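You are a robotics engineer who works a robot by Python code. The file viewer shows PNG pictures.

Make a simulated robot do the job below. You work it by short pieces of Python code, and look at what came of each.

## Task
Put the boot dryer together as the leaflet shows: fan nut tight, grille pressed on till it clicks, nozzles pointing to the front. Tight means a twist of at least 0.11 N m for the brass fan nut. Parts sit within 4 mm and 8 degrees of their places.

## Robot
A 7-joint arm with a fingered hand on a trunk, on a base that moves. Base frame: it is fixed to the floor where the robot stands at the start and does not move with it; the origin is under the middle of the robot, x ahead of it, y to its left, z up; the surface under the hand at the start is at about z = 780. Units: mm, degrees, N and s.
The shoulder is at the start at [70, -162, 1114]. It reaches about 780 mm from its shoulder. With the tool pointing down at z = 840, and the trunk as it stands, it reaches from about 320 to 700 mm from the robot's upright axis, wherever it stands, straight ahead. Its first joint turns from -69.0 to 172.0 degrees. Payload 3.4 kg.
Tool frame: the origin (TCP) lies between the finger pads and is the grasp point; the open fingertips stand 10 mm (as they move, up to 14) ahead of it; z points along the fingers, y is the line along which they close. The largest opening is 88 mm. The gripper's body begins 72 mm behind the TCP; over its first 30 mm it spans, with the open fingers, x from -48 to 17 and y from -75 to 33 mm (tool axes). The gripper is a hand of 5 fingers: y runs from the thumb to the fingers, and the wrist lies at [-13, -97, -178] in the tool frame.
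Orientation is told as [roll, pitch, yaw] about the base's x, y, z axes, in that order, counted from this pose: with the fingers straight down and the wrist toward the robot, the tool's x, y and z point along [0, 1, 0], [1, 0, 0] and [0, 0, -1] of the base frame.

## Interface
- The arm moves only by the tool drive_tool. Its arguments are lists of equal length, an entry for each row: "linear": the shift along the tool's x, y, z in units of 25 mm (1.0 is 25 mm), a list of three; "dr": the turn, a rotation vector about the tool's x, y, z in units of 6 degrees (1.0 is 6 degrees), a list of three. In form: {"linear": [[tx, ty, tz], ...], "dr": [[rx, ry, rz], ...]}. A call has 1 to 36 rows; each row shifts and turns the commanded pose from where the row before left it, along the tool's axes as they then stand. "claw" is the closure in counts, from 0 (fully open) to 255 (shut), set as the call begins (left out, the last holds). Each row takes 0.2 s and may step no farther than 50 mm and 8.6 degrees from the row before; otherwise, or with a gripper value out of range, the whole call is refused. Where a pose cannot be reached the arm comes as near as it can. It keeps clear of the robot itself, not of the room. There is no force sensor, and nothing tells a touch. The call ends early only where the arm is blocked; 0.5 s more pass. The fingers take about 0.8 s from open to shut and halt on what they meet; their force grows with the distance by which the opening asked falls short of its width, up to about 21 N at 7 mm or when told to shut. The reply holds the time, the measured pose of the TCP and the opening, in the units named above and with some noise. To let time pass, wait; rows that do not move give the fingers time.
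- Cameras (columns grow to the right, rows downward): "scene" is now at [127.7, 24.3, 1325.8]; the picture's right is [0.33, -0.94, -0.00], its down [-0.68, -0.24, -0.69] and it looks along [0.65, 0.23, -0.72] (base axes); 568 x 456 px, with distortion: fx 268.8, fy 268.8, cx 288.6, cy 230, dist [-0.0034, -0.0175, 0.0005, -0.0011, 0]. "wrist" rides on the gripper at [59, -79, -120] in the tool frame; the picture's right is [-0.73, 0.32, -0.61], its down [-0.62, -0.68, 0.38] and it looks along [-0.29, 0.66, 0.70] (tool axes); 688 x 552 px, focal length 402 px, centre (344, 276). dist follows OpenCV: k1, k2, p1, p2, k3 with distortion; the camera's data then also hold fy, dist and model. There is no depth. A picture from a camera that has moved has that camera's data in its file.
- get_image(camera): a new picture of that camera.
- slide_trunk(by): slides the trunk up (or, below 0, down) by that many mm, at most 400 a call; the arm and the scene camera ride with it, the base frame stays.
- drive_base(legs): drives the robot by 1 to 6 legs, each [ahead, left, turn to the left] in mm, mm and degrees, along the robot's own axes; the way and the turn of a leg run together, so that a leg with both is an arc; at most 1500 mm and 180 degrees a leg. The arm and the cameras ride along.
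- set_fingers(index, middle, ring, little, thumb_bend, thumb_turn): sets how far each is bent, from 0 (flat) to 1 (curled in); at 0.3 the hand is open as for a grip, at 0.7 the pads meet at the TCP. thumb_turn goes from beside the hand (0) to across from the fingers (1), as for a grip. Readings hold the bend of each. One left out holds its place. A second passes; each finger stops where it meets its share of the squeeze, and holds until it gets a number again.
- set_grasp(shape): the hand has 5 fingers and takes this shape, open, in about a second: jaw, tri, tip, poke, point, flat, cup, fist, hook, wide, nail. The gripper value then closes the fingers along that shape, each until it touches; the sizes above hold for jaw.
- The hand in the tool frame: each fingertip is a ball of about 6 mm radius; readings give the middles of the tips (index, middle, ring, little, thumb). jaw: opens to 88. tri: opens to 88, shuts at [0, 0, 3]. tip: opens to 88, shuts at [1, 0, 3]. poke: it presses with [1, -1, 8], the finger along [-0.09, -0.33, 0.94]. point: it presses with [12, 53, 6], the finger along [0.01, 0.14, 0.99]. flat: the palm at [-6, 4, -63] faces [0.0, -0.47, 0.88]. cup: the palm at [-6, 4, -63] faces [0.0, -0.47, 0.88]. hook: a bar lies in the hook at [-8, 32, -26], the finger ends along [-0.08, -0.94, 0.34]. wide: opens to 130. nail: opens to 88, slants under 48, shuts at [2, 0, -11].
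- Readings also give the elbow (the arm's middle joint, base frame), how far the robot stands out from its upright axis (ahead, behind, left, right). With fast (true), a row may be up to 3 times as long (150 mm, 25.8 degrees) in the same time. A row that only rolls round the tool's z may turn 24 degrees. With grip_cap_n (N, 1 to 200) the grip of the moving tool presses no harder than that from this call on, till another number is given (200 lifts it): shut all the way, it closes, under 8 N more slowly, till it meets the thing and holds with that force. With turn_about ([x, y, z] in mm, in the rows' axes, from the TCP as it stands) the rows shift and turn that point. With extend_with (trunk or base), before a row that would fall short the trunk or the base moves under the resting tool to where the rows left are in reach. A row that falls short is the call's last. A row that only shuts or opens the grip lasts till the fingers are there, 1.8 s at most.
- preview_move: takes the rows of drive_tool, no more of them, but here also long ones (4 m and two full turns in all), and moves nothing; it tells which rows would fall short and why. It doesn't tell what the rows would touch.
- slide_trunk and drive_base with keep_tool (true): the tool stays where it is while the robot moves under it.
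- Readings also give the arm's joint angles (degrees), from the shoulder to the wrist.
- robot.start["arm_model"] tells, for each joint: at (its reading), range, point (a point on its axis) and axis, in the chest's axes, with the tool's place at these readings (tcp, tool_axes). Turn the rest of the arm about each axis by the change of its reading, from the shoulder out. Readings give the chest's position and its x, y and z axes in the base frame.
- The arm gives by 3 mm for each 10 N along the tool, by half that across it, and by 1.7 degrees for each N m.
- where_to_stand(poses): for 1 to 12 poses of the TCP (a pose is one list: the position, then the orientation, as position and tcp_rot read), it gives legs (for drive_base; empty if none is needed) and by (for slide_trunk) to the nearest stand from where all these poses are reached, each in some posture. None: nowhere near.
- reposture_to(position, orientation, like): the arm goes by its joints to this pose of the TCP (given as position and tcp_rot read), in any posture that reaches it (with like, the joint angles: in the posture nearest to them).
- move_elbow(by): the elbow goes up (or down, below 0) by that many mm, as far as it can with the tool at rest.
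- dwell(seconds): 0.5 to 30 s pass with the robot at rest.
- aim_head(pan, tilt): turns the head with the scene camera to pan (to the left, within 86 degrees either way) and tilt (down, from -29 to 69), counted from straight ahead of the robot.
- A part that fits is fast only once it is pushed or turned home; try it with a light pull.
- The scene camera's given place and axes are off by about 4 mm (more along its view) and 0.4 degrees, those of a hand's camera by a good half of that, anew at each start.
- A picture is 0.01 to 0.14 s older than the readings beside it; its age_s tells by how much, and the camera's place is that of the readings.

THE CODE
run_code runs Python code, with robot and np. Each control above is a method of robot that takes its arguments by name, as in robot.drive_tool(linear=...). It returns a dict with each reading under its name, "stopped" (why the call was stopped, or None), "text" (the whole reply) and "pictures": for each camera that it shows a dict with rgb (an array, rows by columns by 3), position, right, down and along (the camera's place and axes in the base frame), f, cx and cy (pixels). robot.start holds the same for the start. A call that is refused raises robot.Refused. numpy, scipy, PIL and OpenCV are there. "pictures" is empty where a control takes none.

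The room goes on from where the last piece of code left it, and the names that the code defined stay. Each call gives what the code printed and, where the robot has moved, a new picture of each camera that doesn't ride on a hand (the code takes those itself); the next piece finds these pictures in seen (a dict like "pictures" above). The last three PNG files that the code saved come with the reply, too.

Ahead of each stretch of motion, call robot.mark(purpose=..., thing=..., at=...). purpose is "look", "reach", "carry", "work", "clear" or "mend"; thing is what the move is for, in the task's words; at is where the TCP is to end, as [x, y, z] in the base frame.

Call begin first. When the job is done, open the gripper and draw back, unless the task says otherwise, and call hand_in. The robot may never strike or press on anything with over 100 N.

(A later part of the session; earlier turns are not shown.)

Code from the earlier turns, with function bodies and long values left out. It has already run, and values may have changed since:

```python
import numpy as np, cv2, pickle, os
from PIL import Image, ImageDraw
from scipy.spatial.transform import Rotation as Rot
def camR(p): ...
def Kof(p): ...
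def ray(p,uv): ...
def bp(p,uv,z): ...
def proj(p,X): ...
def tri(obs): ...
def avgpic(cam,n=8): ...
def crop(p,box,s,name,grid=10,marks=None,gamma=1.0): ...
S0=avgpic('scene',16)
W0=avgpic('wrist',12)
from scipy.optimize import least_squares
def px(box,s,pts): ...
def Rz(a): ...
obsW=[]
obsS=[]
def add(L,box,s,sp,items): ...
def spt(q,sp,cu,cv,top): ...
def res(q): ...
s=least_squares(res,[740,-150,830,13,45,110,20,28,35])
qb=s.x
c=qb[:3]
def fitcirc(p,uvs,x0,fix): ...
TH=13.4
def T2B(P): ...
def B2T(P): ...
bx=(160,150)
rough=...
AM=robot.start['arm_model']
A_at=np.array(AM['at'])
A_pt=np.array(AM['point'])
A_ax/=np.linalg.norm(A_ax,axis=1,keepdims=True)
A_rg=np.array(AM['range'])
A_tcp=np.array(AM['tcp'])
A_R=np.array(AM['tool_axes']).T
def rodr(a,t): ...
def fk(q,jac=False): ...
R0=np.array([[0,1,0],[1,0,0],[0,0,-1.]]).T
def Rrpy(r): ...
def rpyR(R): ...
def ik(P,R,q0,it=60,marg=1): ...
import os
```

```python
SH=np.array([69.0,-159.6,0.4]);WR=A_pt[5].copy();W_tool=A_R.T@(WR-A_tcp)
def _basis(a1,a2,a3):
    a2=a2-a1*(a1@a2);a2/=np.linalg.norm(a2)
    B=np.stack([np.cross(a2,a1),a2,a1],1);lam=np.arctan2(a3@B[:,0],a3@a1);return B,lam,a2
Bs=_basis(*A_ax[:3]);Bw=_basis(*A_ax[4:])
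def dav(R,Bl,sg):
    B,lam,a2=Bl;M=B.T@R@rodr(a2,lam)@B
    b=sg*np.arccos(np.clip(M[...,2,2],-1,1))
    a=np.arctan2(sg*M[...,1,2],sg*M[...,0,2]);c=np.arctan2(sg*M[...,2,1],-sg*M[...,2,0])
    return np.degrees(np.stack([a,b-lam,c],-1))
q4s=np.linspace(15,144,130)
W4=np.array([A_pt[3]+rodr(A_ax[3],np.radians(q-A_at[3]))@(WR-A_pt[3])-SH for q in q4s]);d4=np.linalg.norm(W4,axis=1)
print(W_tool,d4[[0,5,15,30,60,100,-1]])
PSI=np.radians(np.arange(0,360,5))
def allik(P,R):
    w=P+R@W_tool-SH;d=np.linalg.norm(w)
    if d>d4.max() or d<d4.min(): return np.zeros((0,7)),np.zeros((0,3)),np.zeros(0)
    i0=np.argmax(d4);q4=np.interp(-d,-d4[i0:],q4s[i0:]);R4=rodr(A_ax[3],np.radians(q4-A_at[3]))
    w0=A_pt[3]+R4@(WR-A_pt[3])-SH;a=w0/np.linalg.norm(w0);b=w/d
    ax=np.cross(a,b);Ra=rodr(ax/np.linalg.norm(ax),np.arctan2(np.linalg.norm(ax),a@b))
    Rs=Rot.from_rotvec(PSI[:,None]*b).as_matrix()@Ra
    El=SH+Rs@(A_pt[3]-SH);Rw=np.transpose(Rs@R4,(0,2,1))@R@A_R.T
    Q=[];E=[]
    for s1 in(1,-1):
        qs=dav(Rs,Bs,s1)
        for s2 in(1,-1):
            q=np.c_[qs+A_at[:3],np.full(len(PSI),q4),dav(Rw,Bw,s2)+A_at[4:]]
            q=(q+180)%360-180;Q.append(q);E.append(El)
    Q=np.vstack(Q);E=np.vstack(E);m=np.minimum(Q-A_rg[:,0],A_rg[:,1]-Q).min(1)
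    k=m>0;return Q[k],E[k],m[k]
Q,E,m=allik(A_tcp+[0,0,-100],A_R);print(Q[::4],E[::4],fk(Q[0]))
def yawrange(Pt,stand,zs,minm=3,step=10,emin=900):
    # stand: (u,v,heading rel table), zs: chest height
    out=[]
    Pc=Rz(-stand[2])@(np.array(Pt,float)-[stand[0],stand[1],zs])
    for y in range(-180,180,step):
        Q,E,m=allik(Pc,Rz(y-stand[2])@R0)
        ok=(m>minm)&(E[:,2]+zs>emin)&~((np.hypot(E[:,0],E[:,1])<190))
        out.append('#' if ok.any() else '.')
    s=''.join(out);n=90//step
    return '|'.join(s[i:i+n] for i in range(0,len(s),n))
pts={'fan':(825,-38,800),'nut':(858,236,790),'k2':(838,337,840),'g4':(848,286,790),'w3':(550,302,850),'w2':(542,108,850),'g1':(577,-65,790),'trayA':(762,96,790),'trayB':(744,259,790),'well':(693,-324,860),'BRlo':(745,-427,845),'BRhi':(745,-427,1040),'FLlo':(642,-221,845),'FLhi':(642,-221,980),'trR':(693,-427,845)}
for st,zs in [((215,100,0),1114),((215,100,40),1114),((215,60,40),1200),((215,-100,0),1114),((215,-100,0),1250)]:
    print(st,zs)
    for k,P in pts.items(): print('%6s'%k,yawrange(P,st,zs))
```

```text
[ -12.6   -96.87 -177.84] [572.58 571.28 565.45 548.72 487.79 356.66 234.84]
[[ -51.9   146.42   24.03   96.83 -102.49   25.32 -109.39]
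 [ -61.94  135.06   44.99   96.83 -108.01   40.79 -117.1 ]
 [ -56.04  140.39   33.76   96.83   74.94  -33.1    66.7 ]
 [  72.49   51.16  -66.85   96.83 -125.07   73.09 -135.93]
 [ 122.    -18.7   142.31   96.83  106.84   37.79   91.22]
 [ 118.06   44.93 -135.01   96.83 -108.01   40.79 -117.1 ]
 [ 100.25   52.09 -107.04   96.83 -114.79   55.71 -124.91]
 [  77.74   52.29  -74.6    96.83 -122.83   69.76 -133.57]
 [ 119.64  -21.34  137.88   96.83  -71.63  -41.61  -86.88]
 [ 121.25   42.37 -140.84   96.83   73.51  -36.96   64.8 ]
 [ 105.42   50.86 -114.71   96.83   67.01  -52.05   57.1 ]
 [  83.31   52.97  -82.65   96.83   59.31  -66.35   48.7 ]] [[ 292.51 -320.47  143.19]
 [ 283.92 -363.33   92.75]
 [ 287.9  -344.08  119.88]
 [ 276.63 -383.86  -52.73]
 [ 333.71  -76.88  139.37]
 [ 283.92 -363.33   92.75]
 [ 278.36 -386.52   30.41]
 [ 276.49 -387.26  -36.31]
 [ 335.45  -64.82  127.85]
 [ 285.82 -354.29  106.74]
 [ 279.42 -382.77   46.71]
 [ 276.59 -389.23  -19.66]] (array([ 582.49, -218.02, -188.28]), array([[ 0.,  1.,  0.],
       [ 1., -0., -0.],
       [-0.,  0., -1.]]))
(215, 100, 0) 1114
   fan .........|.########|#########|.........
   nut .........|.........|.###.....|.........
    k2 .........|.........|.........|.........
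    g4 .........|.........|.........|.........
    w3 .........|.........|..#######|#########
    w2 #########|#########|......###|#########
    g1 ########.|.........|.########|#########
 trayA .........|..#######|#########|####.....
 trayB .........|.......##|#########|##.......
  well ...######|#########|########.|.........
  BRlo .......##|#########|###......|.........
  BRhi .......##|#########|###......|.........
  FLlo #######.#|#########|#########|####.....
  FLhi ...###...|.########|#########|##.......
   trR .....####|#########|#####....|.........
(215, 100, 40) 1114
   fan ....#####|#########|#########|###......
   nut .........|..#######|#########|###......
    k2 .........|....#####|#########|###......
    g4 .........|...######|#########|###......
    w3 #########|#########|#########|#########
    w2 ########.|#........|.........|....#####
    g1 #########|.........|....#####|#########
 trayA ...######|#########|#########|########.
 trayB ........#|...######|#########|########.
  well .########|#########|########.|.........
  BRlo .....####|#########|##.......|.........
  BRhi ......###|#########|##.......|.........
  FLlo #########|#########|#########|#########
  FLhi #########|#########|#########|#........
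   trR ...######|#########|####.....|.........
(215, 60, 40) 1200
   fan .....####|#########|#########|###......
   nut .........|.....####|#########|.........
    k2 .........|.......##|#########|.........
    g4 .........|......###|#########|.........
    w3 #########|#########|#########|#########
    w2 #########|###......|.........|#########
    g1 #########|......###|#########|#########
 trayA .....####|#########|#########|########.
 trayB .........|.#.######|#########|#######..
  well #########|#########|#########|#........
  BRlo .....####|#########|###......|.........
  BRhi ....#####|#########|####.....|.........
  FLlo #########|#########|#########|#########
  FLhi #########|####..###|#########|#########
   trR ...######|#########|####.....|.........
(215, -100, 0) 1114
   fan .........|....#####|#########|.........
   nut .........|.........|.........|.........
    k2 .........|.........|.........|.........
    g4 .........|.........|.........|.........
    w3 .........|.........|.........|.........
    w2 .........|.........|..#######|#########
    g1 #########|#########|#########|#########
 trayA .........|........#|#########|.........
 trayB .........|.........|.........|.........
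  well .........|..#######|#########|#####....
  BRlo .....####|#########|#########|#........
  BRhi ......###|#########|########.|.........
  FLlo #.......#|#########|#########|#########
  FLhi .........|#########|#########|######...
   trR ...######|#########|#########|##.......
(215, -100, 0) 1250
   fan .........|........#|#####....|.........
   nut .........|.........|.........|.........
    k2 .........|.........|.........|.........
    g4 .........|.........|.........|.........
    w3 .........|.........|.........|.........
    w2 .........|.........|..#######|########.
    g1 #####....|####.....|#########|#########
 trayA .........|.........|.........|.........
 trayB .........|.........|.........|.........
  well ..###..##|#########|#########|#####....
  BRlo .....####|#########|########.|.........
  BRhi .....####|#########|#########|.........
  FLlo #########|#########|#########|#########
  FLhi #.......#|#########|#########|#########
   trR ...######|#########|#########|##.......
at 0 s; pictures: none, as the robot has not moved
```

```python
for dz in (150,230,320,400):
    print('dz',dz)
    for d in (220,260,300,340,400,480,560,600,640):
        P=np.array([69+d,-160,1114-dz])
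        print('%4d'%d,yawrange(P,(0,0,0),1114,emin=1114-dz+120))
print('leg',B2T(bp(S0,(250,360),0)),B2T(bp(S0,(449,379),0)))
crop(S0,(0,180,330,456),4,'a.png',grid=20)
```

```text
dz 150
 220 #...####.|.........|.........|#########
 260 .......##|##.......|.......##|########.
 300 .........|####.....|.....####|#######..
 340 .........|..#####..|.########|######...
 400 .........|...######|#########|####.....
 480 .........|..#######|#########|##.......
 560 .........|...######|#########|.........
 600 .........|..#######|#######..|.........
 640 .........|....#####|####.....|.........
dz 230
 220 #########|.........|.........|#########
 260 #########|##.......|.......##|#########
 300 #.......#|###......|....#####|#########
 340 .........|.##.#.##.|#########|########.
 400 .........|..#######|#########|######...
 480 .........|.########|#########|###......
 560 .........|..#######|#########|.........
 600 .........|..#######|#######..|.........
 640 .........|.....####|####.....|.........
dz 320
 220 #########|.........|......###|#########
 260 ########.|.........|....#####|#########
 300 #########|.........|#########|#########
 340 ##......#|##....###|#########|#########
 400 ........#|.########|#########|#######..
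 480 .........|.########|#########|###......
 560 .........|.########|########.|.........
 600 .........|...######|######...|.........
 640 .........|......###|##.......|.........
dz 400
 220 ########.|........#|#########|#########
 260 ########.|.........|#########|#########
 300 #########|#.......#|#########|#########
 340 #########|###..####|#########|#########
 400 ......###|#########|#########|#######..
 480 .........|#########|#########|##.......
 560 .........|..#######|######...|.........
 600 .........|.....####|####.....|.........
 640 .........|.........|.........|.........
leg [532.7  218.95   0.  ] [ 538.81 -685.36    0.  ]
at 0 s; pictures: a.png
```

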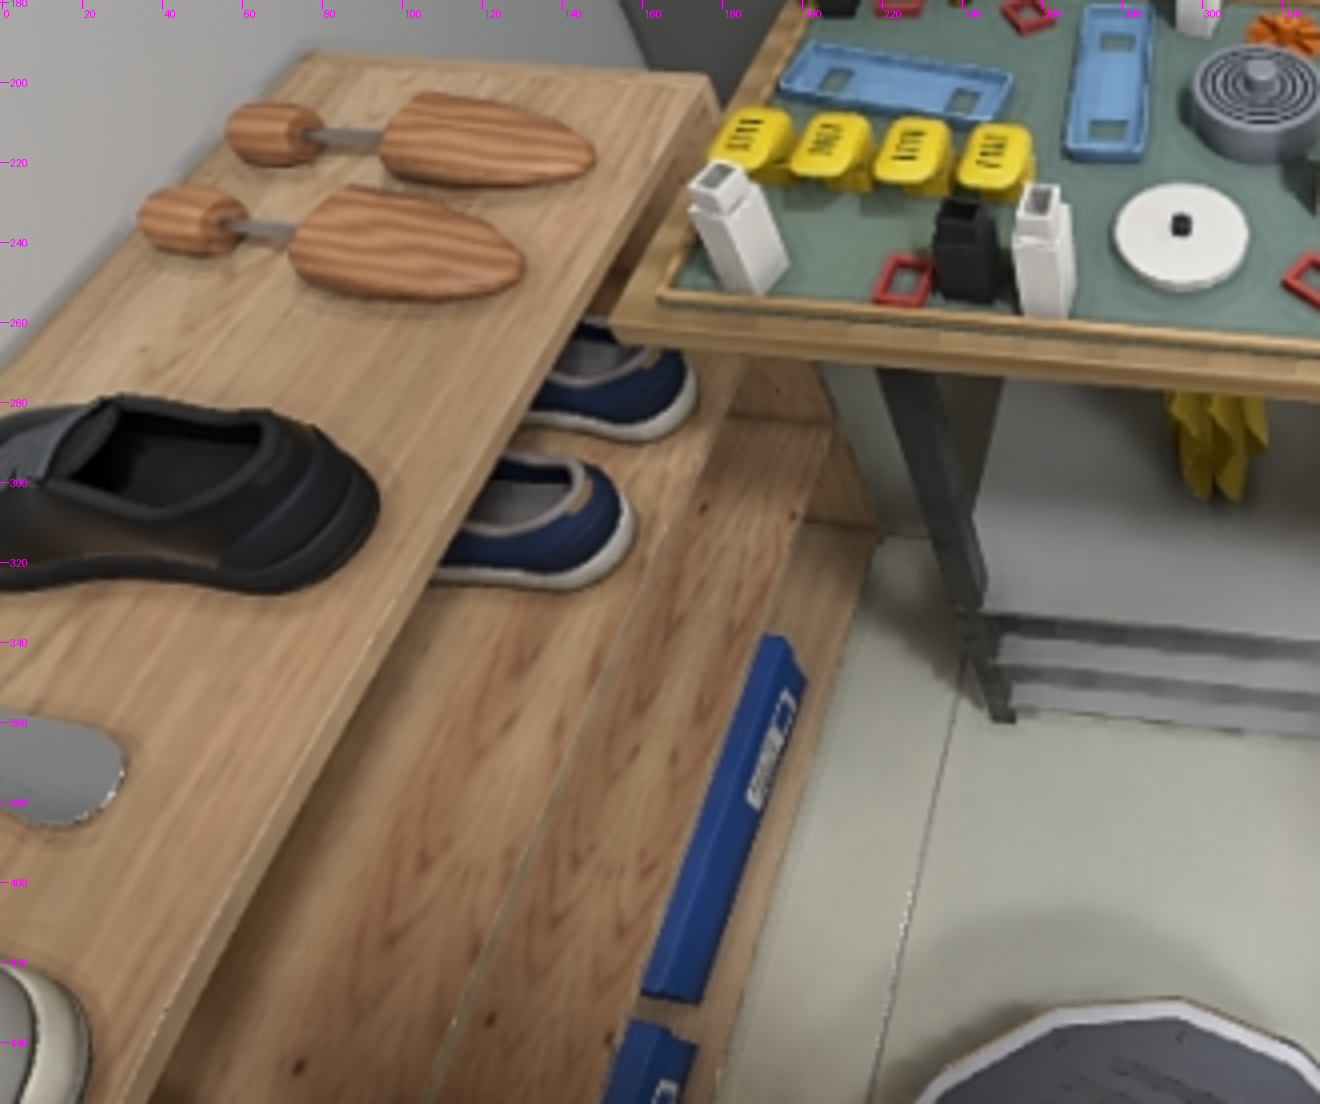

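```python
d=ray(S0,[(296.5,77.5),(434,83)]);o=S0['position']
def rr(t):
    a=o+d[0]*t[0];b=o+d[1]*t[1];return [a[2]-b[2],np.linalg.norm(a-b)-425]
t=least_squares(rr,[800,800]).x;print('leaflet top',B2T(o+d[0]*t[0]),B2T(o+d[1]*t[1]))
ST={}
def upd(r):
    for k,v in r.items():
        if k not in('pictures','text'): ST[k]=v
    if r.get('stopped'): print('STOPPED:',r['stopped'])
    return r
upd(robot.start)
def show():
    print('t',ST['time'],'posT',B2T(ST['position']),'rpyT',rpyR(Rz(-TH)@Rrpy(ST['tcp_rot'])),'open',ST['opening'],'\n q',ST['joint angles'],'elbT',B2T(ST['elbow']),'chestT',B2T(ST['chest position']),'hd',ST['robot x, y, heading'][2]-TH)
def leg_to(u,v,h):
    x,y,h0=ST['robot x, y, heading'];D=T2B([u,v,0])-[x,y,0];th=h+TH-h0
    k=np.sinc(np.radians(th/2)/np.pi);L=Rz(-h0-th/2)@D/k
    return [float(round(L[0],1)),float(round(L[1],1)),float(round(th,1))]
L=leg_to(222,100,11);print(L)
robot.mark(purpose='reach',thing='fan',at=[float(x) for x in T2B([825,-38,800])])
upd(robot.drive_base(legs=[L]));show()
upd(robot.aim_head(pan=-36,tilt=54));show()
S1=avgpic('scene',12);W1=avgpic('wrist',12)
Image.fromarray(W1['rgb']).resize((1376,1104),Image.BICUBIC).save('a.png')
Image.fromarray(S1['rgb']).resize((1420,1140),Image.BICUBIC).save('b.png')
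```

```text
leaflet top [1063.88   65.1  1043.28] [1063.24 -359.9  1043.28]
[222.1, 106.1, 24.4]
t 2.2 posT [ 840.84   -3.66 1022.5 ] rpyT [ 0.1  0.1 11. ] open 87.7 
 q [88.9, 50.4, -70.7, 93.9, -114.2, 80.9, -138.5] elbT [ 581.08 -220.67 1118.3 ] chestT [ 225.82   98.24 1114.5 ] hd 11.299999999999999
t 3.8 posT [ 839.37   -4.65 1024.6 ] rpyT [ 0.1  0.  11. ] open 87.7 
 q [88.9, 50.4, -70.6, 94.0, -114.2, 80.9, -138.5] elbT [ 581.08 -220.67 1118.3 ] chestT [ 223.84   97.27 1114.4 ] hd 11.299999999999999
at 4 s; pictures: scene, a.png, b.png
```

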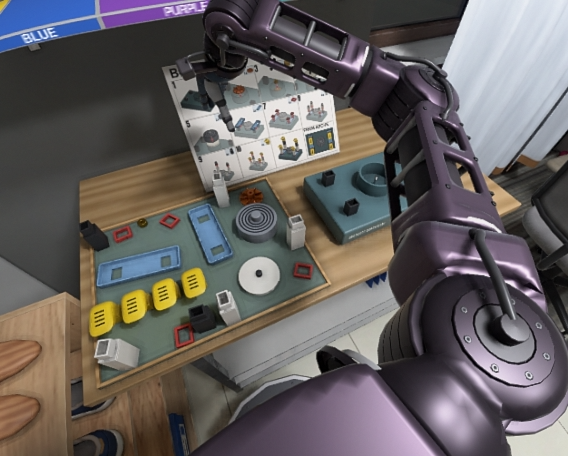

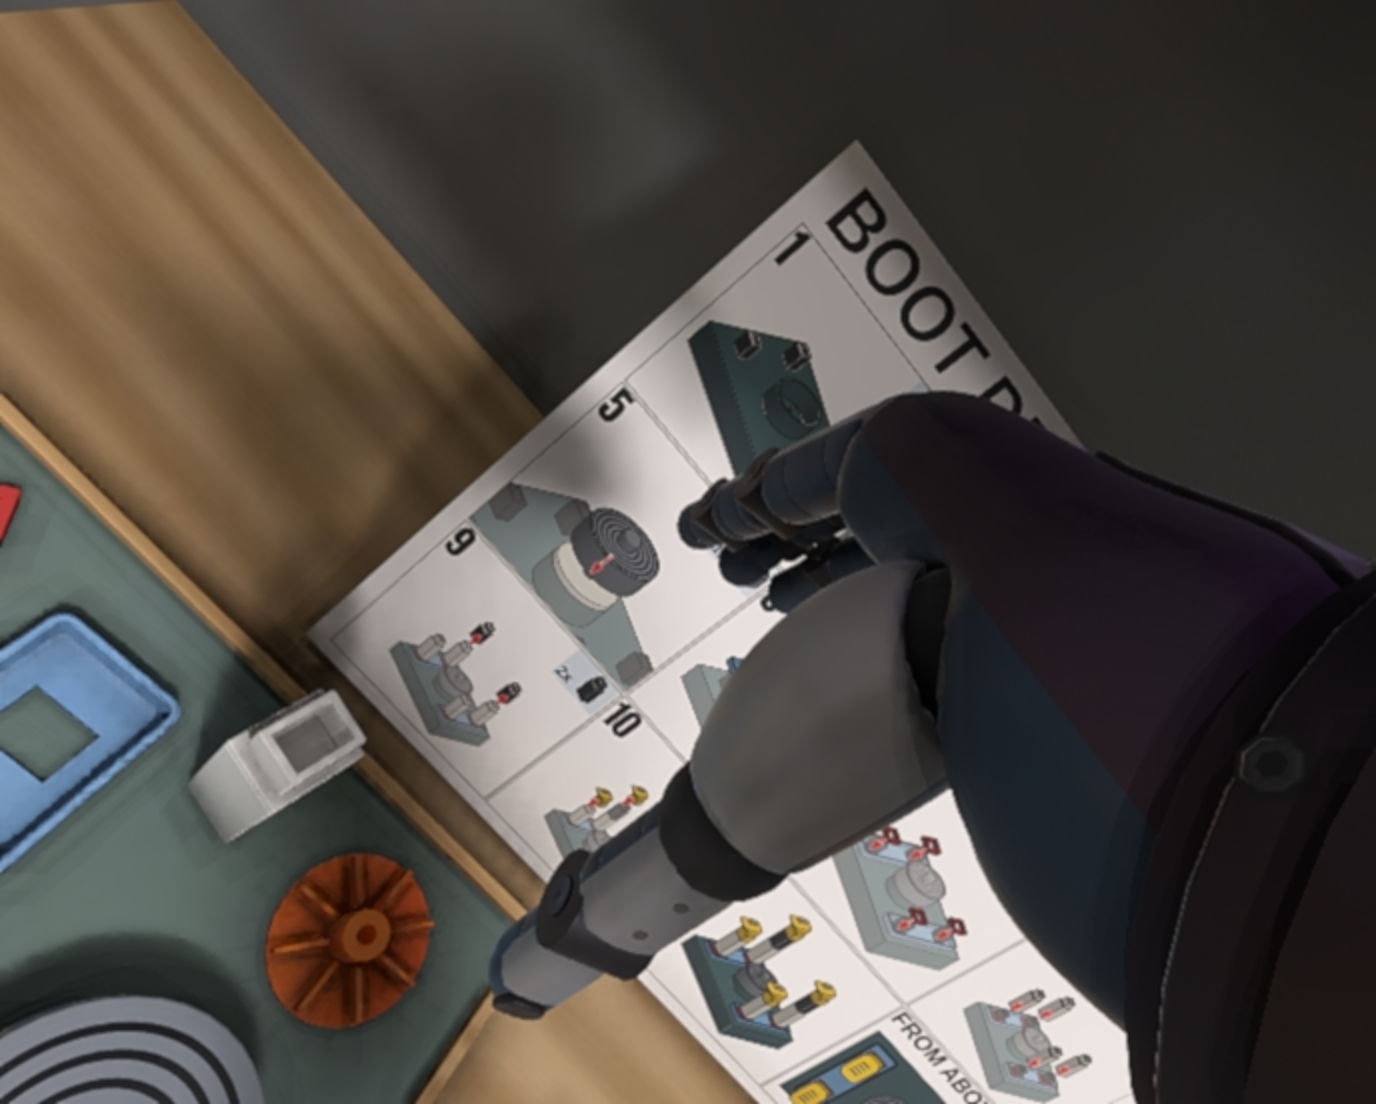

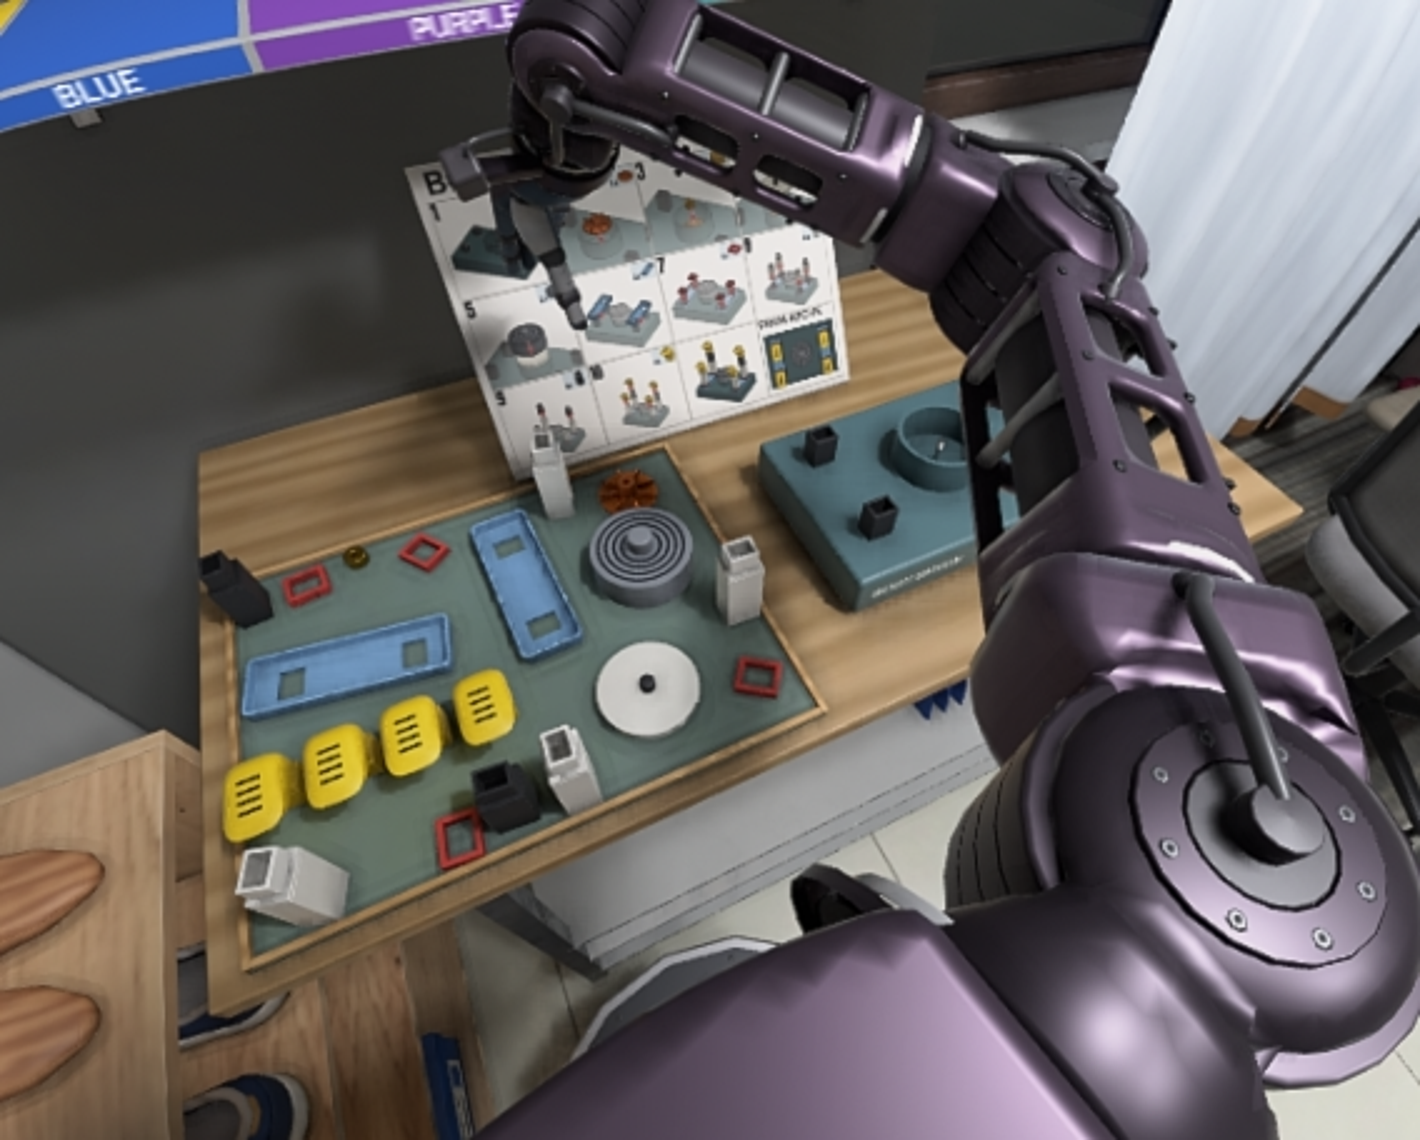

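```python
def Tpic(p,cam):
    q=dict(p)
    for k in('position','right','down','along'): q[k]=B2T(p[k])
    q['cam']=cam;q['raw']=(q['position'].copy(),camR(q));return q
PICS={}
for nm,p,c_ in(('S0',S0,'scene'),('W0',W0,'wrist'),('S1',S1,'scene'),('W1',W1,'wrist')): PICS[nm]=Tpic(p,c_)
crop(W1,(85,335,235,525),7,'a.png',gamma=0.6)
# rectified leaflet from three views
TL=np.array([1063.9,65,1043.3]);BL=np.array([903.5,66,780]);ex=np.array([0,-1.,0]);ey=(BL-TL)/np.linalg.norm(BL-TL)
def rect(p,O,ex,ey,w,h,s):
    X,Y=np.meshgrid(np.arange(int(w*s))/s,np.arange(int(h*s))/s)
    P=O+X[...,None]*ex+Y[...,None]*ey
    Pc=(P-p['position'])@camR(p);x=Pc[...,0]/Pc[...,2];y=Pc[...,1]/Pc[...,2]
    if 'dist' in p:
        k1,k2,p1,p2,k3=p['dist'];r2=x*x+y*y;f=1+k1*r2+k2*r2*r2
        x,y=x*f+2*p1*x*y+p2*(r2+2*x*x),y*f+p1*(r2+2*y*y)+2*p2*x*y
    return cv2.remap(p['rgb'],(x*p['f']+p['cx']).astype('f4'),(y*p['f']+p['cy']).astype('f4'),cv2.INTER_CUBIC)
Image.fromarray(rect(PICS['W1'],TL-10*ex-10*ey,ex,ey,450,330,3.4)).save('b.png')
Image.fromarray(rect(PICS['S1'],TL-10*ex-10*ey,ex,ey,450,330,3.4)).save('c.png')
```

```text
at 4 s; pictures: a.png, b.png, c.png
```

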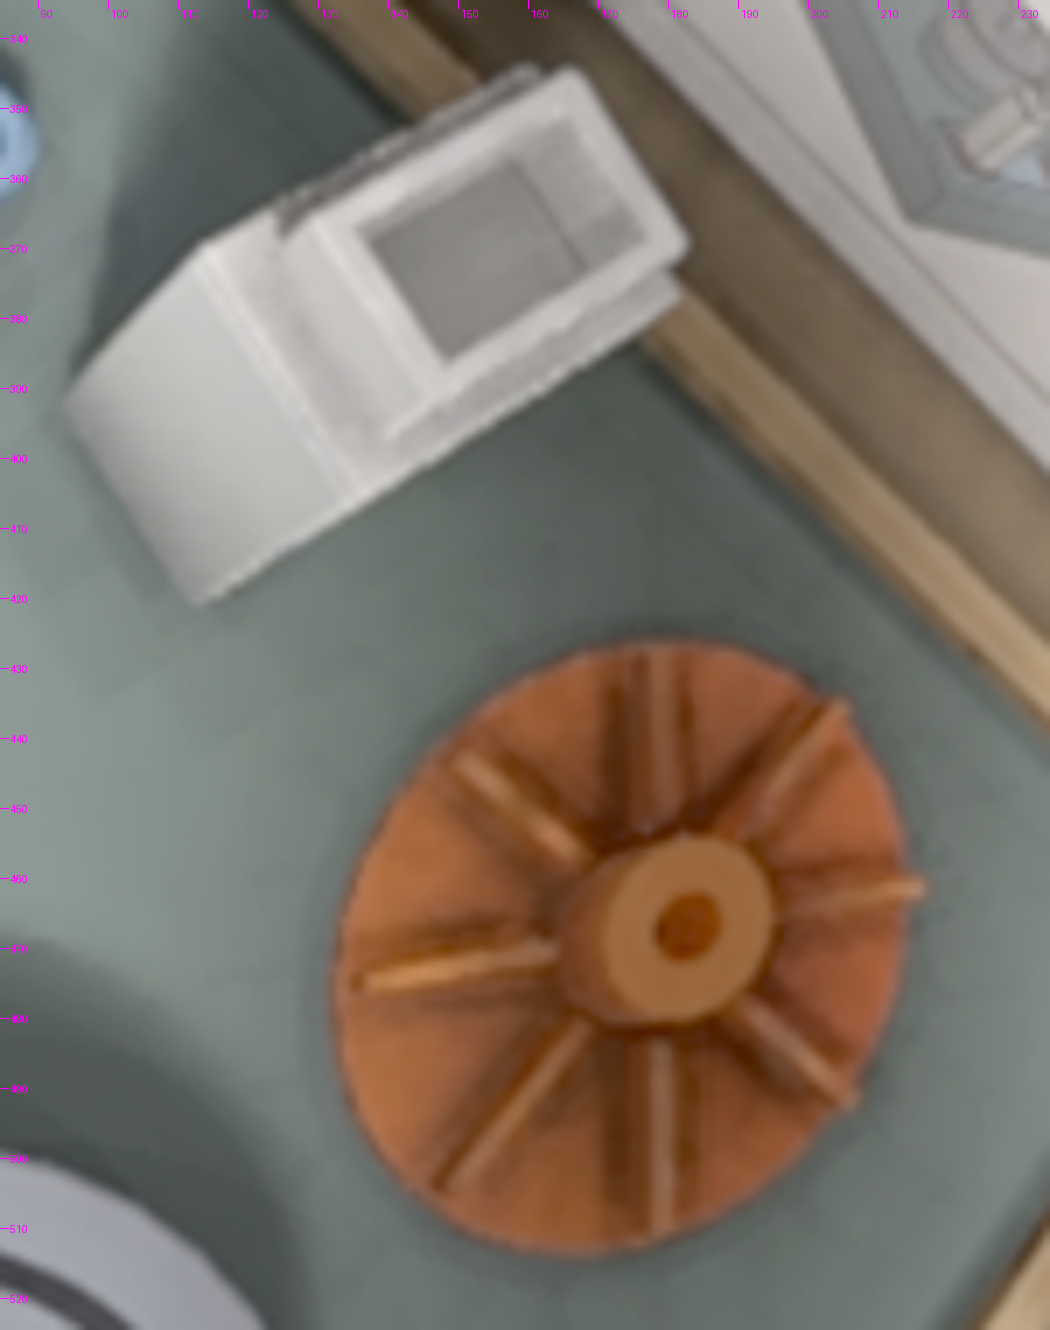

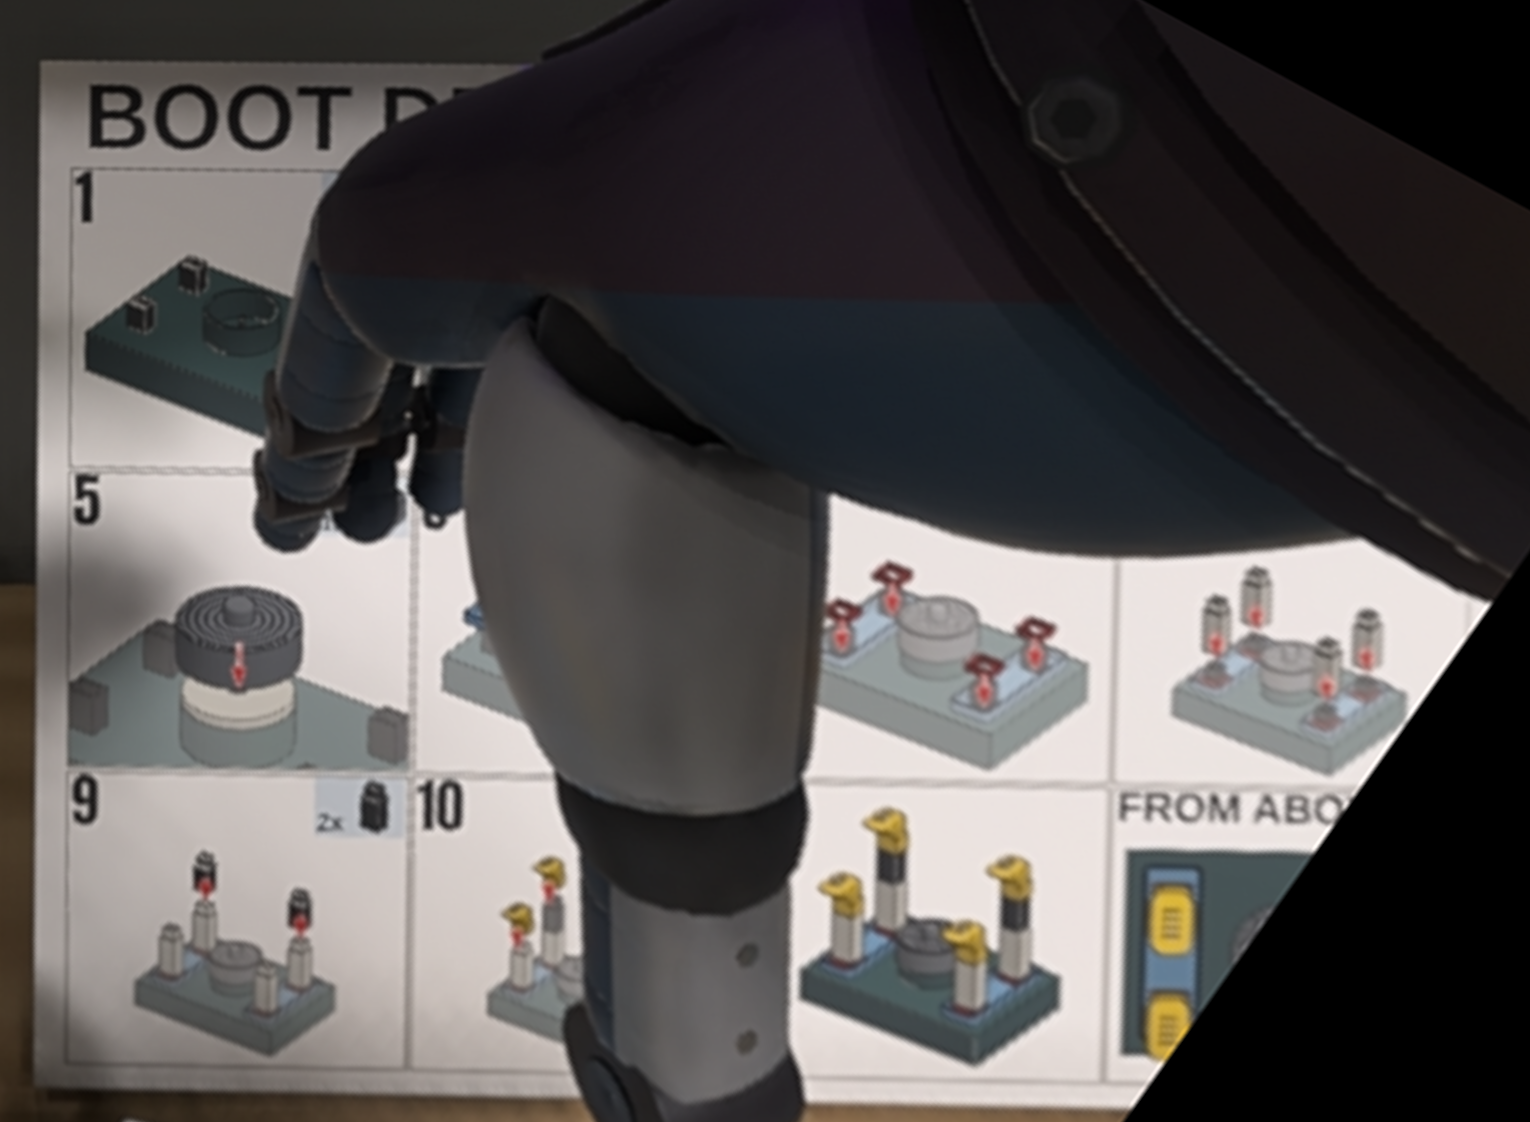

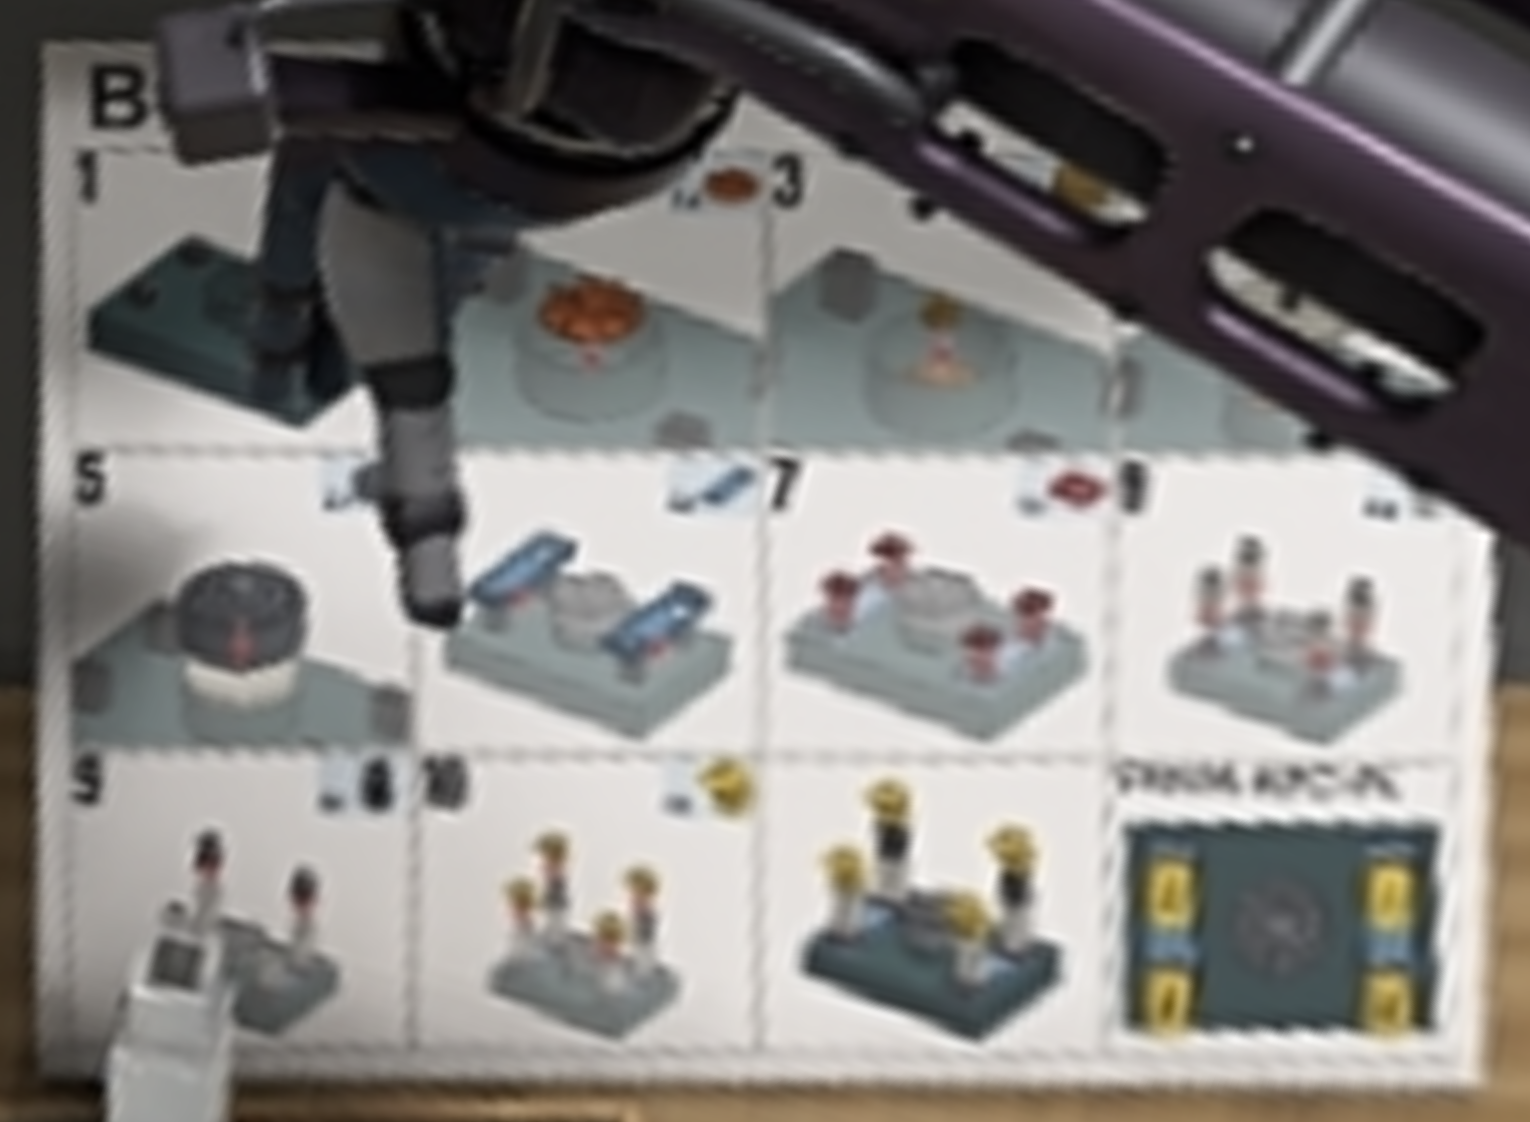

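```python
from scipy.ndimage import map_coordinates, gaussian_filter
PAR={}
for c_ in('wrist','scene'):
    for a in('tx','ty','tz','rx','ry','rz'): PAR[c_+'.'+a]=0.
def campose(p,PAR_=None):
    Q=PAR if PAR_ is None else PAR_;c=p['cam'];o,R=p['raw']
    return o+R@np.array([Q[c+'.tx'],Q[c+'.ty'],Q[c+'.tz']]),R@Rot.from_rotvec(np.radians([Q[c+'.rx'],Q[c+'.ry'],Q[c+'.rz']])).as_matrix()
def applycal():
    for p in PICS.values():
        o,R=campose(p);p['position']=o;p['right'],p['down'],p['along']=R.T
def pj(p,X,o,R):
    Pc=(X-o)@R;x=Pc[...,0]/Pc[...,2];y=Pc[...,1]/Pc[...,2]
    if 'dist' in p:
        k1,k2,p1,p2,k3=p['dist'];r2=x*x+y*y;f=1+k1*r2+k2*r2*r2
        x,y=x*f+2*p1*x*y+p2*(r2+2*x*x),y*f+p1*(r2+2*y*y)+2*p2*x*y
    return np.stack([x*p['f']+p['cx'],y*p['f']+p['cy']],-1)
class G:
    def __init__(s,cam,tris): s.P=[];s.T=[];s.F=[];s.cam=cam;s.tris=tris
    def line(s,a,b,n=6,m=.15):
        a=np.array(a,float);b=np.array(b,float);t=np.linspace(m,1-m,n)[:,None]
        s.P.append(a+(b-a)*t);s.T.append(np.tile((b-a)/(np.linalg.norm(b-a)+1e-9),(n,1)))
    def quad(s,a,b,c,d):
        if s.tris: s.F+=[[a,b,c],[a,c,d]]
    def rc(s,sx,sy,z,c): return [np.array([c[0]+i*sx/2,c[1]+j*sy/2,z]) for i,j in((1,1),(-1,1),(-1,-1),(1,-1))]
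    def rect(s,sx,sy,z,c=(0,0),n=6,m=.15):
        C=s.rc(sx,sy,z,c)
        for i in range(4): s.line(C[i],C[(i+1)%4],n,m)
    def box(s,sx,sy,z0,z1,c=(0,0),hole=None,n=6,bot=True,top=True,vert=True,inner=True,m=.15,innerbot=False):
        A=s.rc(sx,sy,z0,c);B=s.rc(sx,sy,z1,c)
        if bot:s.rect(sx,sy,z0,c,n,m)
        if top:s.rect(sx,sy,z1,c,n,m)
        for i in range(4):
            j=(i+1)%4
            if vert:s.line(A[i],B[i],n)
            s.quad(A[i],A[j],B[j],B[i])
        if hole is None: s.quad(*B)
        else:
            H=s.rc(hole[0],hole[1],z1,c);H0=s.rc(hole[0],hole[1],z0,c)
            if inner:s.rect(hole[0],hole[1],z1,c,n)
            if innerbot:s.rect(hole[0],hole[1],z0,c,n)
            for i in range(4): j=(i+1)%4;s.quad(B[i],B[j],H[j],H[i]);s.quad(H0[i],H0[j],H[j],H[i])
    def circ(s,r,z,n=32,c=(0,0)):
        a=np.arange(n)*2*np.pi/n
        s.P.append(np.c_[c[0]+r*np.cos(a),c[1]+r*np.sin(a),np.full(n,z)]);s.T.append(np.c_[-np.sin(a),np.cos(a),0*a])
    def cyl(s,r,z0,z1,ri=None,n=32,bot=True,top=True,sil=4,inner=True,innerbot=False):
        if bot:s.circ(r,z0,n)
        if top:s.circ(r,z1,n)
        if ri and inner:s.circ(ri,z1,n)
        if ri and innerbot:s.circ(ri,z0,n)
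        if sil:
            d=np.hypot(*s.cam[:2]);a=np.arctan2(s.cam[1],s.cam[0]);b=np.arccos(min(1,r/d))
            for k in(1,-1):
                x,y=r*np.cos(a+k*b),r*np.sin(a+k*b);s.line([x,y,z0],[x,y,z1],sil,.25)
        if s.tris:
            N=24;a=np.arange(N+1)*2*np.pi/N;U=np.c_[np.cos(a),np.sin(a),0*a];Z=np.array([0,0,1.]);q=(ri or 0)*1.01;r=r*.995
            for i in range(N):
                s.quad(U[i]*r+Z*z0,U[i+1]*r+Z*z0,U[i+1]*r+Z*z1,U[i]*r+Z*z1)
                s.quad(U[i]*r+Z*z1,U[i+1]*r+Z*z1,U[i+1]*q+Z*z1,U[i]*q+Z*z1)
SHAPE={};OBJ={}
def setp(pre,**k):
    for a,b in k.items(): PAR[pre+'.'+a]=float(b)
class V:
    def __init__(s,Q,pre): s.Q=Q;s.pre=pre
    def __getattr__(s,k): return s.Q[s.pre+'.'+k]
def addobj(name,shape,x,y,a=0,z=0,ref='mat',rx=0,ry=0):
    OBJ[name]=dict(shape=shape,ref=ref);setp(name,x=x,y=y,z=z,a=a,rx=rx,ry=ry)
def opose(name,Q=None,p=None):
    Q=PAR if Q is None else Q;o=V(Q,name);ref=OBJ[name]['ref']
    R=Rz(o.a)
    if o.rx or o.ry: R=Rot.from_rotvec(np.radians([o.rx,o.ry,0])).as_matrix()@R
    t=np.array([o.x,o.y,o.z])
    if ref=='mat': t=t+[0,0,Q['mat.z']]
    elif ref=='hand':
        P,Rt=p['tool'];Rh=Rt@R0.T;return Rh@R,P+Rh@t
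    elif ref is not None:
        R2,t2=opose(ref,Q,p);return R2@R,t2+R2@t
    return R,t
def geom(name,p,Q,cam,tris=False):
    R,t=opose(name,Q,p);g=G(R.T@(cam-t),tris);sh=OBJ[name]['shape'];SHAPE[sh](g,V(Q,sh))
    P=np.vstack(g.P)@R.T+t
    if not tris:return P
    return P,np.vstack(g.T)@R.T,(np.array(g.F,float).reshape(-1,3,3)@R.T+t)
def occl(o,P,F,eps=.8):
    if len(F)==0 or len(P)==0:return np.zeros(len(P),bool)
    D=P-o;L=np.linalg.norm(D,axis=1);D=D/L[:,None]
    e1=F[:,1]-F[:,0];e2=F[:,2]-F[:,0];s=o-F[:,0];n=np.cross(e1,e2);q=np.cross(s,e1);w=np.cross(e2,s)
    det=-D@n.T;det=np.where(np.abs(det)<1e-9,1e-9,det)
    u=(D@w.T)/det;v=(D@q.T)/det;t=(e2*q).sum(1)/det
    return ((u>=0)&(v>=0)&(u+v<=1)&(t>0)&(t<L[:,None]-eps)).any(1)
def visible(pn,names,occ=()):
    p=PICS[pn];o,R=campose(p);gs={n:geom(n,p,PAR,o,True) for n in list(names)+[k for k in occ if k not in names]}
    F=np.vstack([g[2] for g in gs.values()]);out={};H,W=p['rgb'].shape[:2]
    for n in names:
        P,T,_=gs[n];uv=pj(p,P,o,R);tv=pj(p,P+T*.5,o,R)-uv;ln=np.linalg.norm(tv,axis=1);tv/=ln[:,None]+1e-9
        ok=(uv[:,0]>3)&(uv[:,0]<W-4)&(uv[:,1]>3)&(uv[:,1]<H-4)&(((P-o)@R)[:,2]>30)
        ok&=ln>0.1*p['f']/np.linalg.norm(P-o,axis=1)
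        ok[ok]=~occl(o,P[ok],F)
        if 'mask' in p:
            ii=np.where(ok)[0];ok[ii]=~p['mask'][np.round(uv[ii,1]).astype(int),np.round(uv[ii,0]).astype(int)]
        i=np.where(ok)[0];out[n]=(i,uv[i],tv[i])
    return out
def measure(p,uv,tv,rng,thr=4):
    if 'lin' not in p: p['lin']=np.stack([gaussian_filter(255*(p['rgb'][...,k]/255.)**0.85,.5) for k in range(3)])
    nv=np.c_[-tv[:,1],tv[:,0]];s=np.arange(-rng-.75,rng+.76,.25);I=0
    for k in(-.8,0,.8):
        X=uv[:,None,:]+nv[:,None,:]*s[None,:,None]+k*tv[:,None,:]
        I=I+np.stack([map_coordinates(c,[X[...,1],X[...,0]],order=1,mode='nearest') for c in p['lin']],-1)/3
    g=np.linalg.norm(I[:,4:]-I[:,:-4],axis=-1)/1.7;s=s[2:-2]
    g=gaussian_filter(g,(0,1),mode='nearest')
    pk=(g[:,1:-1]>=g[:,:-2])&(g[:,1:-1]>g[:,2:])
    sc=np.where(pk,np.sqrt(g[:,1:-1])*np.exp(-.5*(s[1:-1]/(rng*.7))**2),0);j=sc.argmax(1)+1;i=np.arange(len(uv))
    a,b,c=g[i,j-1],g[i,j],g[i,j+1];d=s[j]+.25*np.clip(.5*(a-c)/(a-2*b+c-1e-9),-1,1)
    ok=(sc.max(1)>0)&(b>thr)
    return ok,uv+nv*d[:,None],nv,np.minimum(1,b/15)**.5
def fit(views,free,rngs=(3,2,1.5),prior={},occ={},verbose=True,extra=None):
    # views: {pic:[objects]}
    free=list(free);x00=np.array([PAR[k] for k in free])
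    for rng in rngs:
        M=[]
        for pn,names in views.items():
            vis=visible(pn,names,occ.get(pn,()))
            for n,(i,uv,tv) in vis.items():
                if len(i)==0:continue
                ok,m,nv,w=measure(PICS[pn],uv,tv,rng)
                if ok.any():M.append((pn,n,i[ok],m[ok],nv[ok],w[ok]*PICS[pn].get('w',1)))
        def rs(x,parts=False):
            Q=dict(PAR);Q.update(zip(free,x));cp={pn:campose(PICS[pn],Q) for pn in views};r=[]
            for pn,n,i,m,nv,w in M:
                o,R=cp[pn];r.append(((pj(PICS[pn],geom(n,PICS[pn],Q,o)[i],o,R)-m)*nv).sum(1)*(1 if parts else w))
            if parts:return r
            r=np.concatenate(r);c=.25*rng;r=np.sign(r)*c*np.sqrt(np.log1p((r/c)**2))
            pr=[(Q[k]-v[0])/v[1]*1. for k,v in prior.items()]
            return np.r_[r,pr,(x-x00)*.01,extra(Q) if extra else []]
        x0=np.array([PAR[k] for k in free])
        s=least_squares(lambda d:rs(x0+d-1),np.ones(len(free)),diff_step=1e-3,max_nfev=12)
        PAR.update(zip(free,map(float,x0+s.x-1)))
    x=np.array([PAR[k] for k in free]);sd=np.sqrt(np.diag(np.linalg.pinv(s.jac.T@s.jac)))*.5
    if verbose:
        print('  '.join('%s=%.2f(%.2f)'%(k,v,e) for k,v,e in zip(free,x,sd)))
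        if verbose>0:print(' | '.join('%s/%s n%d %.2f'%(m[0],m[1],len(r),np.median(np.abs(r))) for m,r in zip(M,rs(x,True))))
    applycal()
def overlay(pn,names,fn,box=None,occ=(),gamma=.75,size=1300,pad=15,grid=20):
    p=PICS[pn];vis=visible(pn,names,occ);U=np.vstack([v[1] for v in vis.values()]);T=np.vstack([v[2] for v in vis.values()]);H,W=p['rgb'].shape[:2]
    if box is None: box=(max(0,int(U[:,0].min())-pad),max(0,int(U[:,1].min())-pad),min(W,int(U[:,0].max())+pad),min(H,int(U[:,1].max())+pad))
    s=min(10,size/max(box[2]-box[0],(box[3]-box[1])*1.2));s=max(1,int(s*2)/2)
    box=(box[0],box[1],box[0]+(box[2]-box[0])//2*2,box[1]+(box[3]-box[1])//2*2)
    crop(p,box,s,fn,grid=grid,gamma=gamma,marks=[np.array([u-t*3/s,u+t*3/s]) for u,t in zip(U,T)])
    return box,s
def K(n,ks): return [n+'.'+k for k in ks.split()]
PAR['mat.z']=784.
def sh_base(g,d):
    for i in(1,-1):
        for j in(1,-1): g.box(d.su,d.sv,0,d.h,c=(i*d.du,j*d.dv),hole=(d.su-2*d.t,d.sv-2*d.t),n=5,inner=True)
    g.cyl(d.ro,0,d.hw,ri=d.ri,n=48,innerbot=True)
    g.quad(*g.rc(190,300,-.01,(0,0)))
SHAPE['B']=sh_base;setp('B',su=19,sv=24.7,h=32,du=51.1,dv=103.1,t=2.5,ro=43,ri=38.7,hw=35)
addobj('base','B',693.5,-323.8,0,835,ref=None)
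def sh_tube(g,d):
    g.box(d.su,d.sv,0,d.h,n=6);g.box(d.pu,d.pv,d.h,d.h+d.hp,hole=(d.pu-2*d.t,d.pv-2*d.t),n=4,bot=False,vert=False)
SHAPE['Wt']=sh_tube;setp('Wt',su=26,sv=32,h=75,pu=19,pv=24.7,hp=18,t=2.5)
SHAPE['Kt']=sh_tube;setp('Kt',su=26,sv=32,h=55,pu=19,pv=24.7,hp=18,t=2.5)
def sh_gask(g,d): g.box(d.su,d.sv,0,d.h,hole=(d.iu,d.iv),n=6,vert=False,innerbot=True)
SHAPE['Gk']=sh_gask;setp('Gk',su=30,sv=36,h=5,iu=20,iv=26)
def sh_fan(g,d):
    g.cyl(d.r,0,d.t,n=48,sil=0,bot=False);g.cyl(d.rh,d.t,d.h,ri=d.ri,n=24,bot=False,sil=0)
SHAPE['F']=sh_fan;setp('F',r=32,t=2,rh=9,h=17,ri=3.4)
def sh_nut(g,d): g.cyl(d.r,0,d.h,ri=d.ri,n=24,sil=3)
SHAPE['N']=sh_nut;setp('N',r=9,h=10,ri=3)
def sh_filt(g,d): g.cyl(d.r,0,d.t,n=48,sil=0);g.cyl(d.rk,d.t,d.t+d.hk,n=16,sil=3)
SHAPE['Fi']=sh_filt;setp('Fi',r=42,t=8,rk=6,hk=10)
def sh_gr(g,d): g.cyl(d.r,0,d.h,n=48,sil=4);g.cyl(d.rk,d.h,d.h+d.hk,n=16,sil=3,bot=False)
SHAPE['Gr']=sh_gr;setp('Gr',r=47,h=36,rk=10,hk=16)
def sh_tray(g,d):
    g.box(d.su,d.sv,0,d.h,hole=(d.su-2*d.t,d.sv-2*d.t),n=10,vert=False,inner=False,m=.12)
    for i in(1,-1): g.rect(d.iu,d.iv,d.f,c=(i*d.du+d.off,0),n=5)
SHAPE['Tr']=sh_tray;setp('Tr',su=170,sv=54,h=10,t=3,iu=22,iv=27,du=51,off=0,f=2)
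O1={}
def t2(a,b,c=None):
    L=[(PICS['S0'],px((160,150),8,a)[0]),(PICS['S1'],px((0,0),2.5,b)[0])]
    if c is not None:L.append((PICS['W1'],px((85,335),7,c)[0]))
    return tri(L)
for n,a,b,c in [('fanhub',(1298,280),(631,481),(688,928)),('w4',(1123,92),(541,437),(503,238)),('w1',(1440,453),(739,549),None),('w2',(802,638),(559,743),None),('w3',(152,590),(257,868),None),('k1',(640,660),(490,780),None),('k2',(370,103),(214,565),None),('nut',(638,216),(355,553),None),('fknob',(1083,682),(647,681),None),('gknob',(1243,375),(641,534),None),('g1',(1360,802),(759,675),None),('g2',(528,796),(459,838),None),('g3',(776,263),(424,550),None),('g4',(518,237),(306,582),None),('n1',(708,545),(483,705),None),('n4',(218,510),(249,797),None)]:
    print(n,t2(a,b,c))
crop(PICS['S1'],(75,170,335,395),6,'a.png',grid=10)
```

```text
fanhub (array([827.32, -39.65, 807.7 ]), [0.3238137757801938, 1.5069058652086786, 4.083813297662657])
w4 (array([839.12,  32.23, 883.92]), [0.7979628189526369, 1.0727665031998943, 0.643713539249373])
w1 (array([647.86, -80.45, 878.7 ]), [0.13780799689464912, 0.16402603550963754])
w2 (array([547.35, 103.74, 880.06]), [0.30724110747213756, 0.4377768779414778])
w3 (array([547.37, 296.43, 879.96]), [0.5003028537512985, 0.8895162959537557])
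k1 (array([550.56, 154.91, 861.68]), [0.04020721496205769, 0.06006121535081684])
k2 (array([828.79, 324.54, 865.24]), [0.46670703660038565, 0.7732467445426308])
nut (array([856.17, 233.53, 799.88]), [0.4840973869542092, 0.7054473242560253])
fknob (array([600.66,  26.19, 812.34]), [0.38979734130559157, 0.49609791013555915])
gknob (array([726.96, -19.42, 841.23]), [0.4741560284611846, 0.581830861552729])
g1 (array([574.03, -65.17, 794.97]), [0.5008287703288293, 0.5906591457645024])
g2 (array([545.3 , 197.5 , 799.96]), [0.31756911575901153, 0.47894113172228897])
g3 (array([835.67, 172.15, 795.46]), [0.3937643755058181, 0.5454686527005062])
g4 (array([848.05, 283.83, 791.37]), [0.5184830933705952, 0.7890013494981404])
n1 (array([616.72, 149.35, 846.39]), [0.31105841709454674, 0.45000867036432096])
n4 (array([616.41, 313.71, 846.59]), [0.274482232738942, 0.47375056372377167])
at 4 s; pictures: a.png
```

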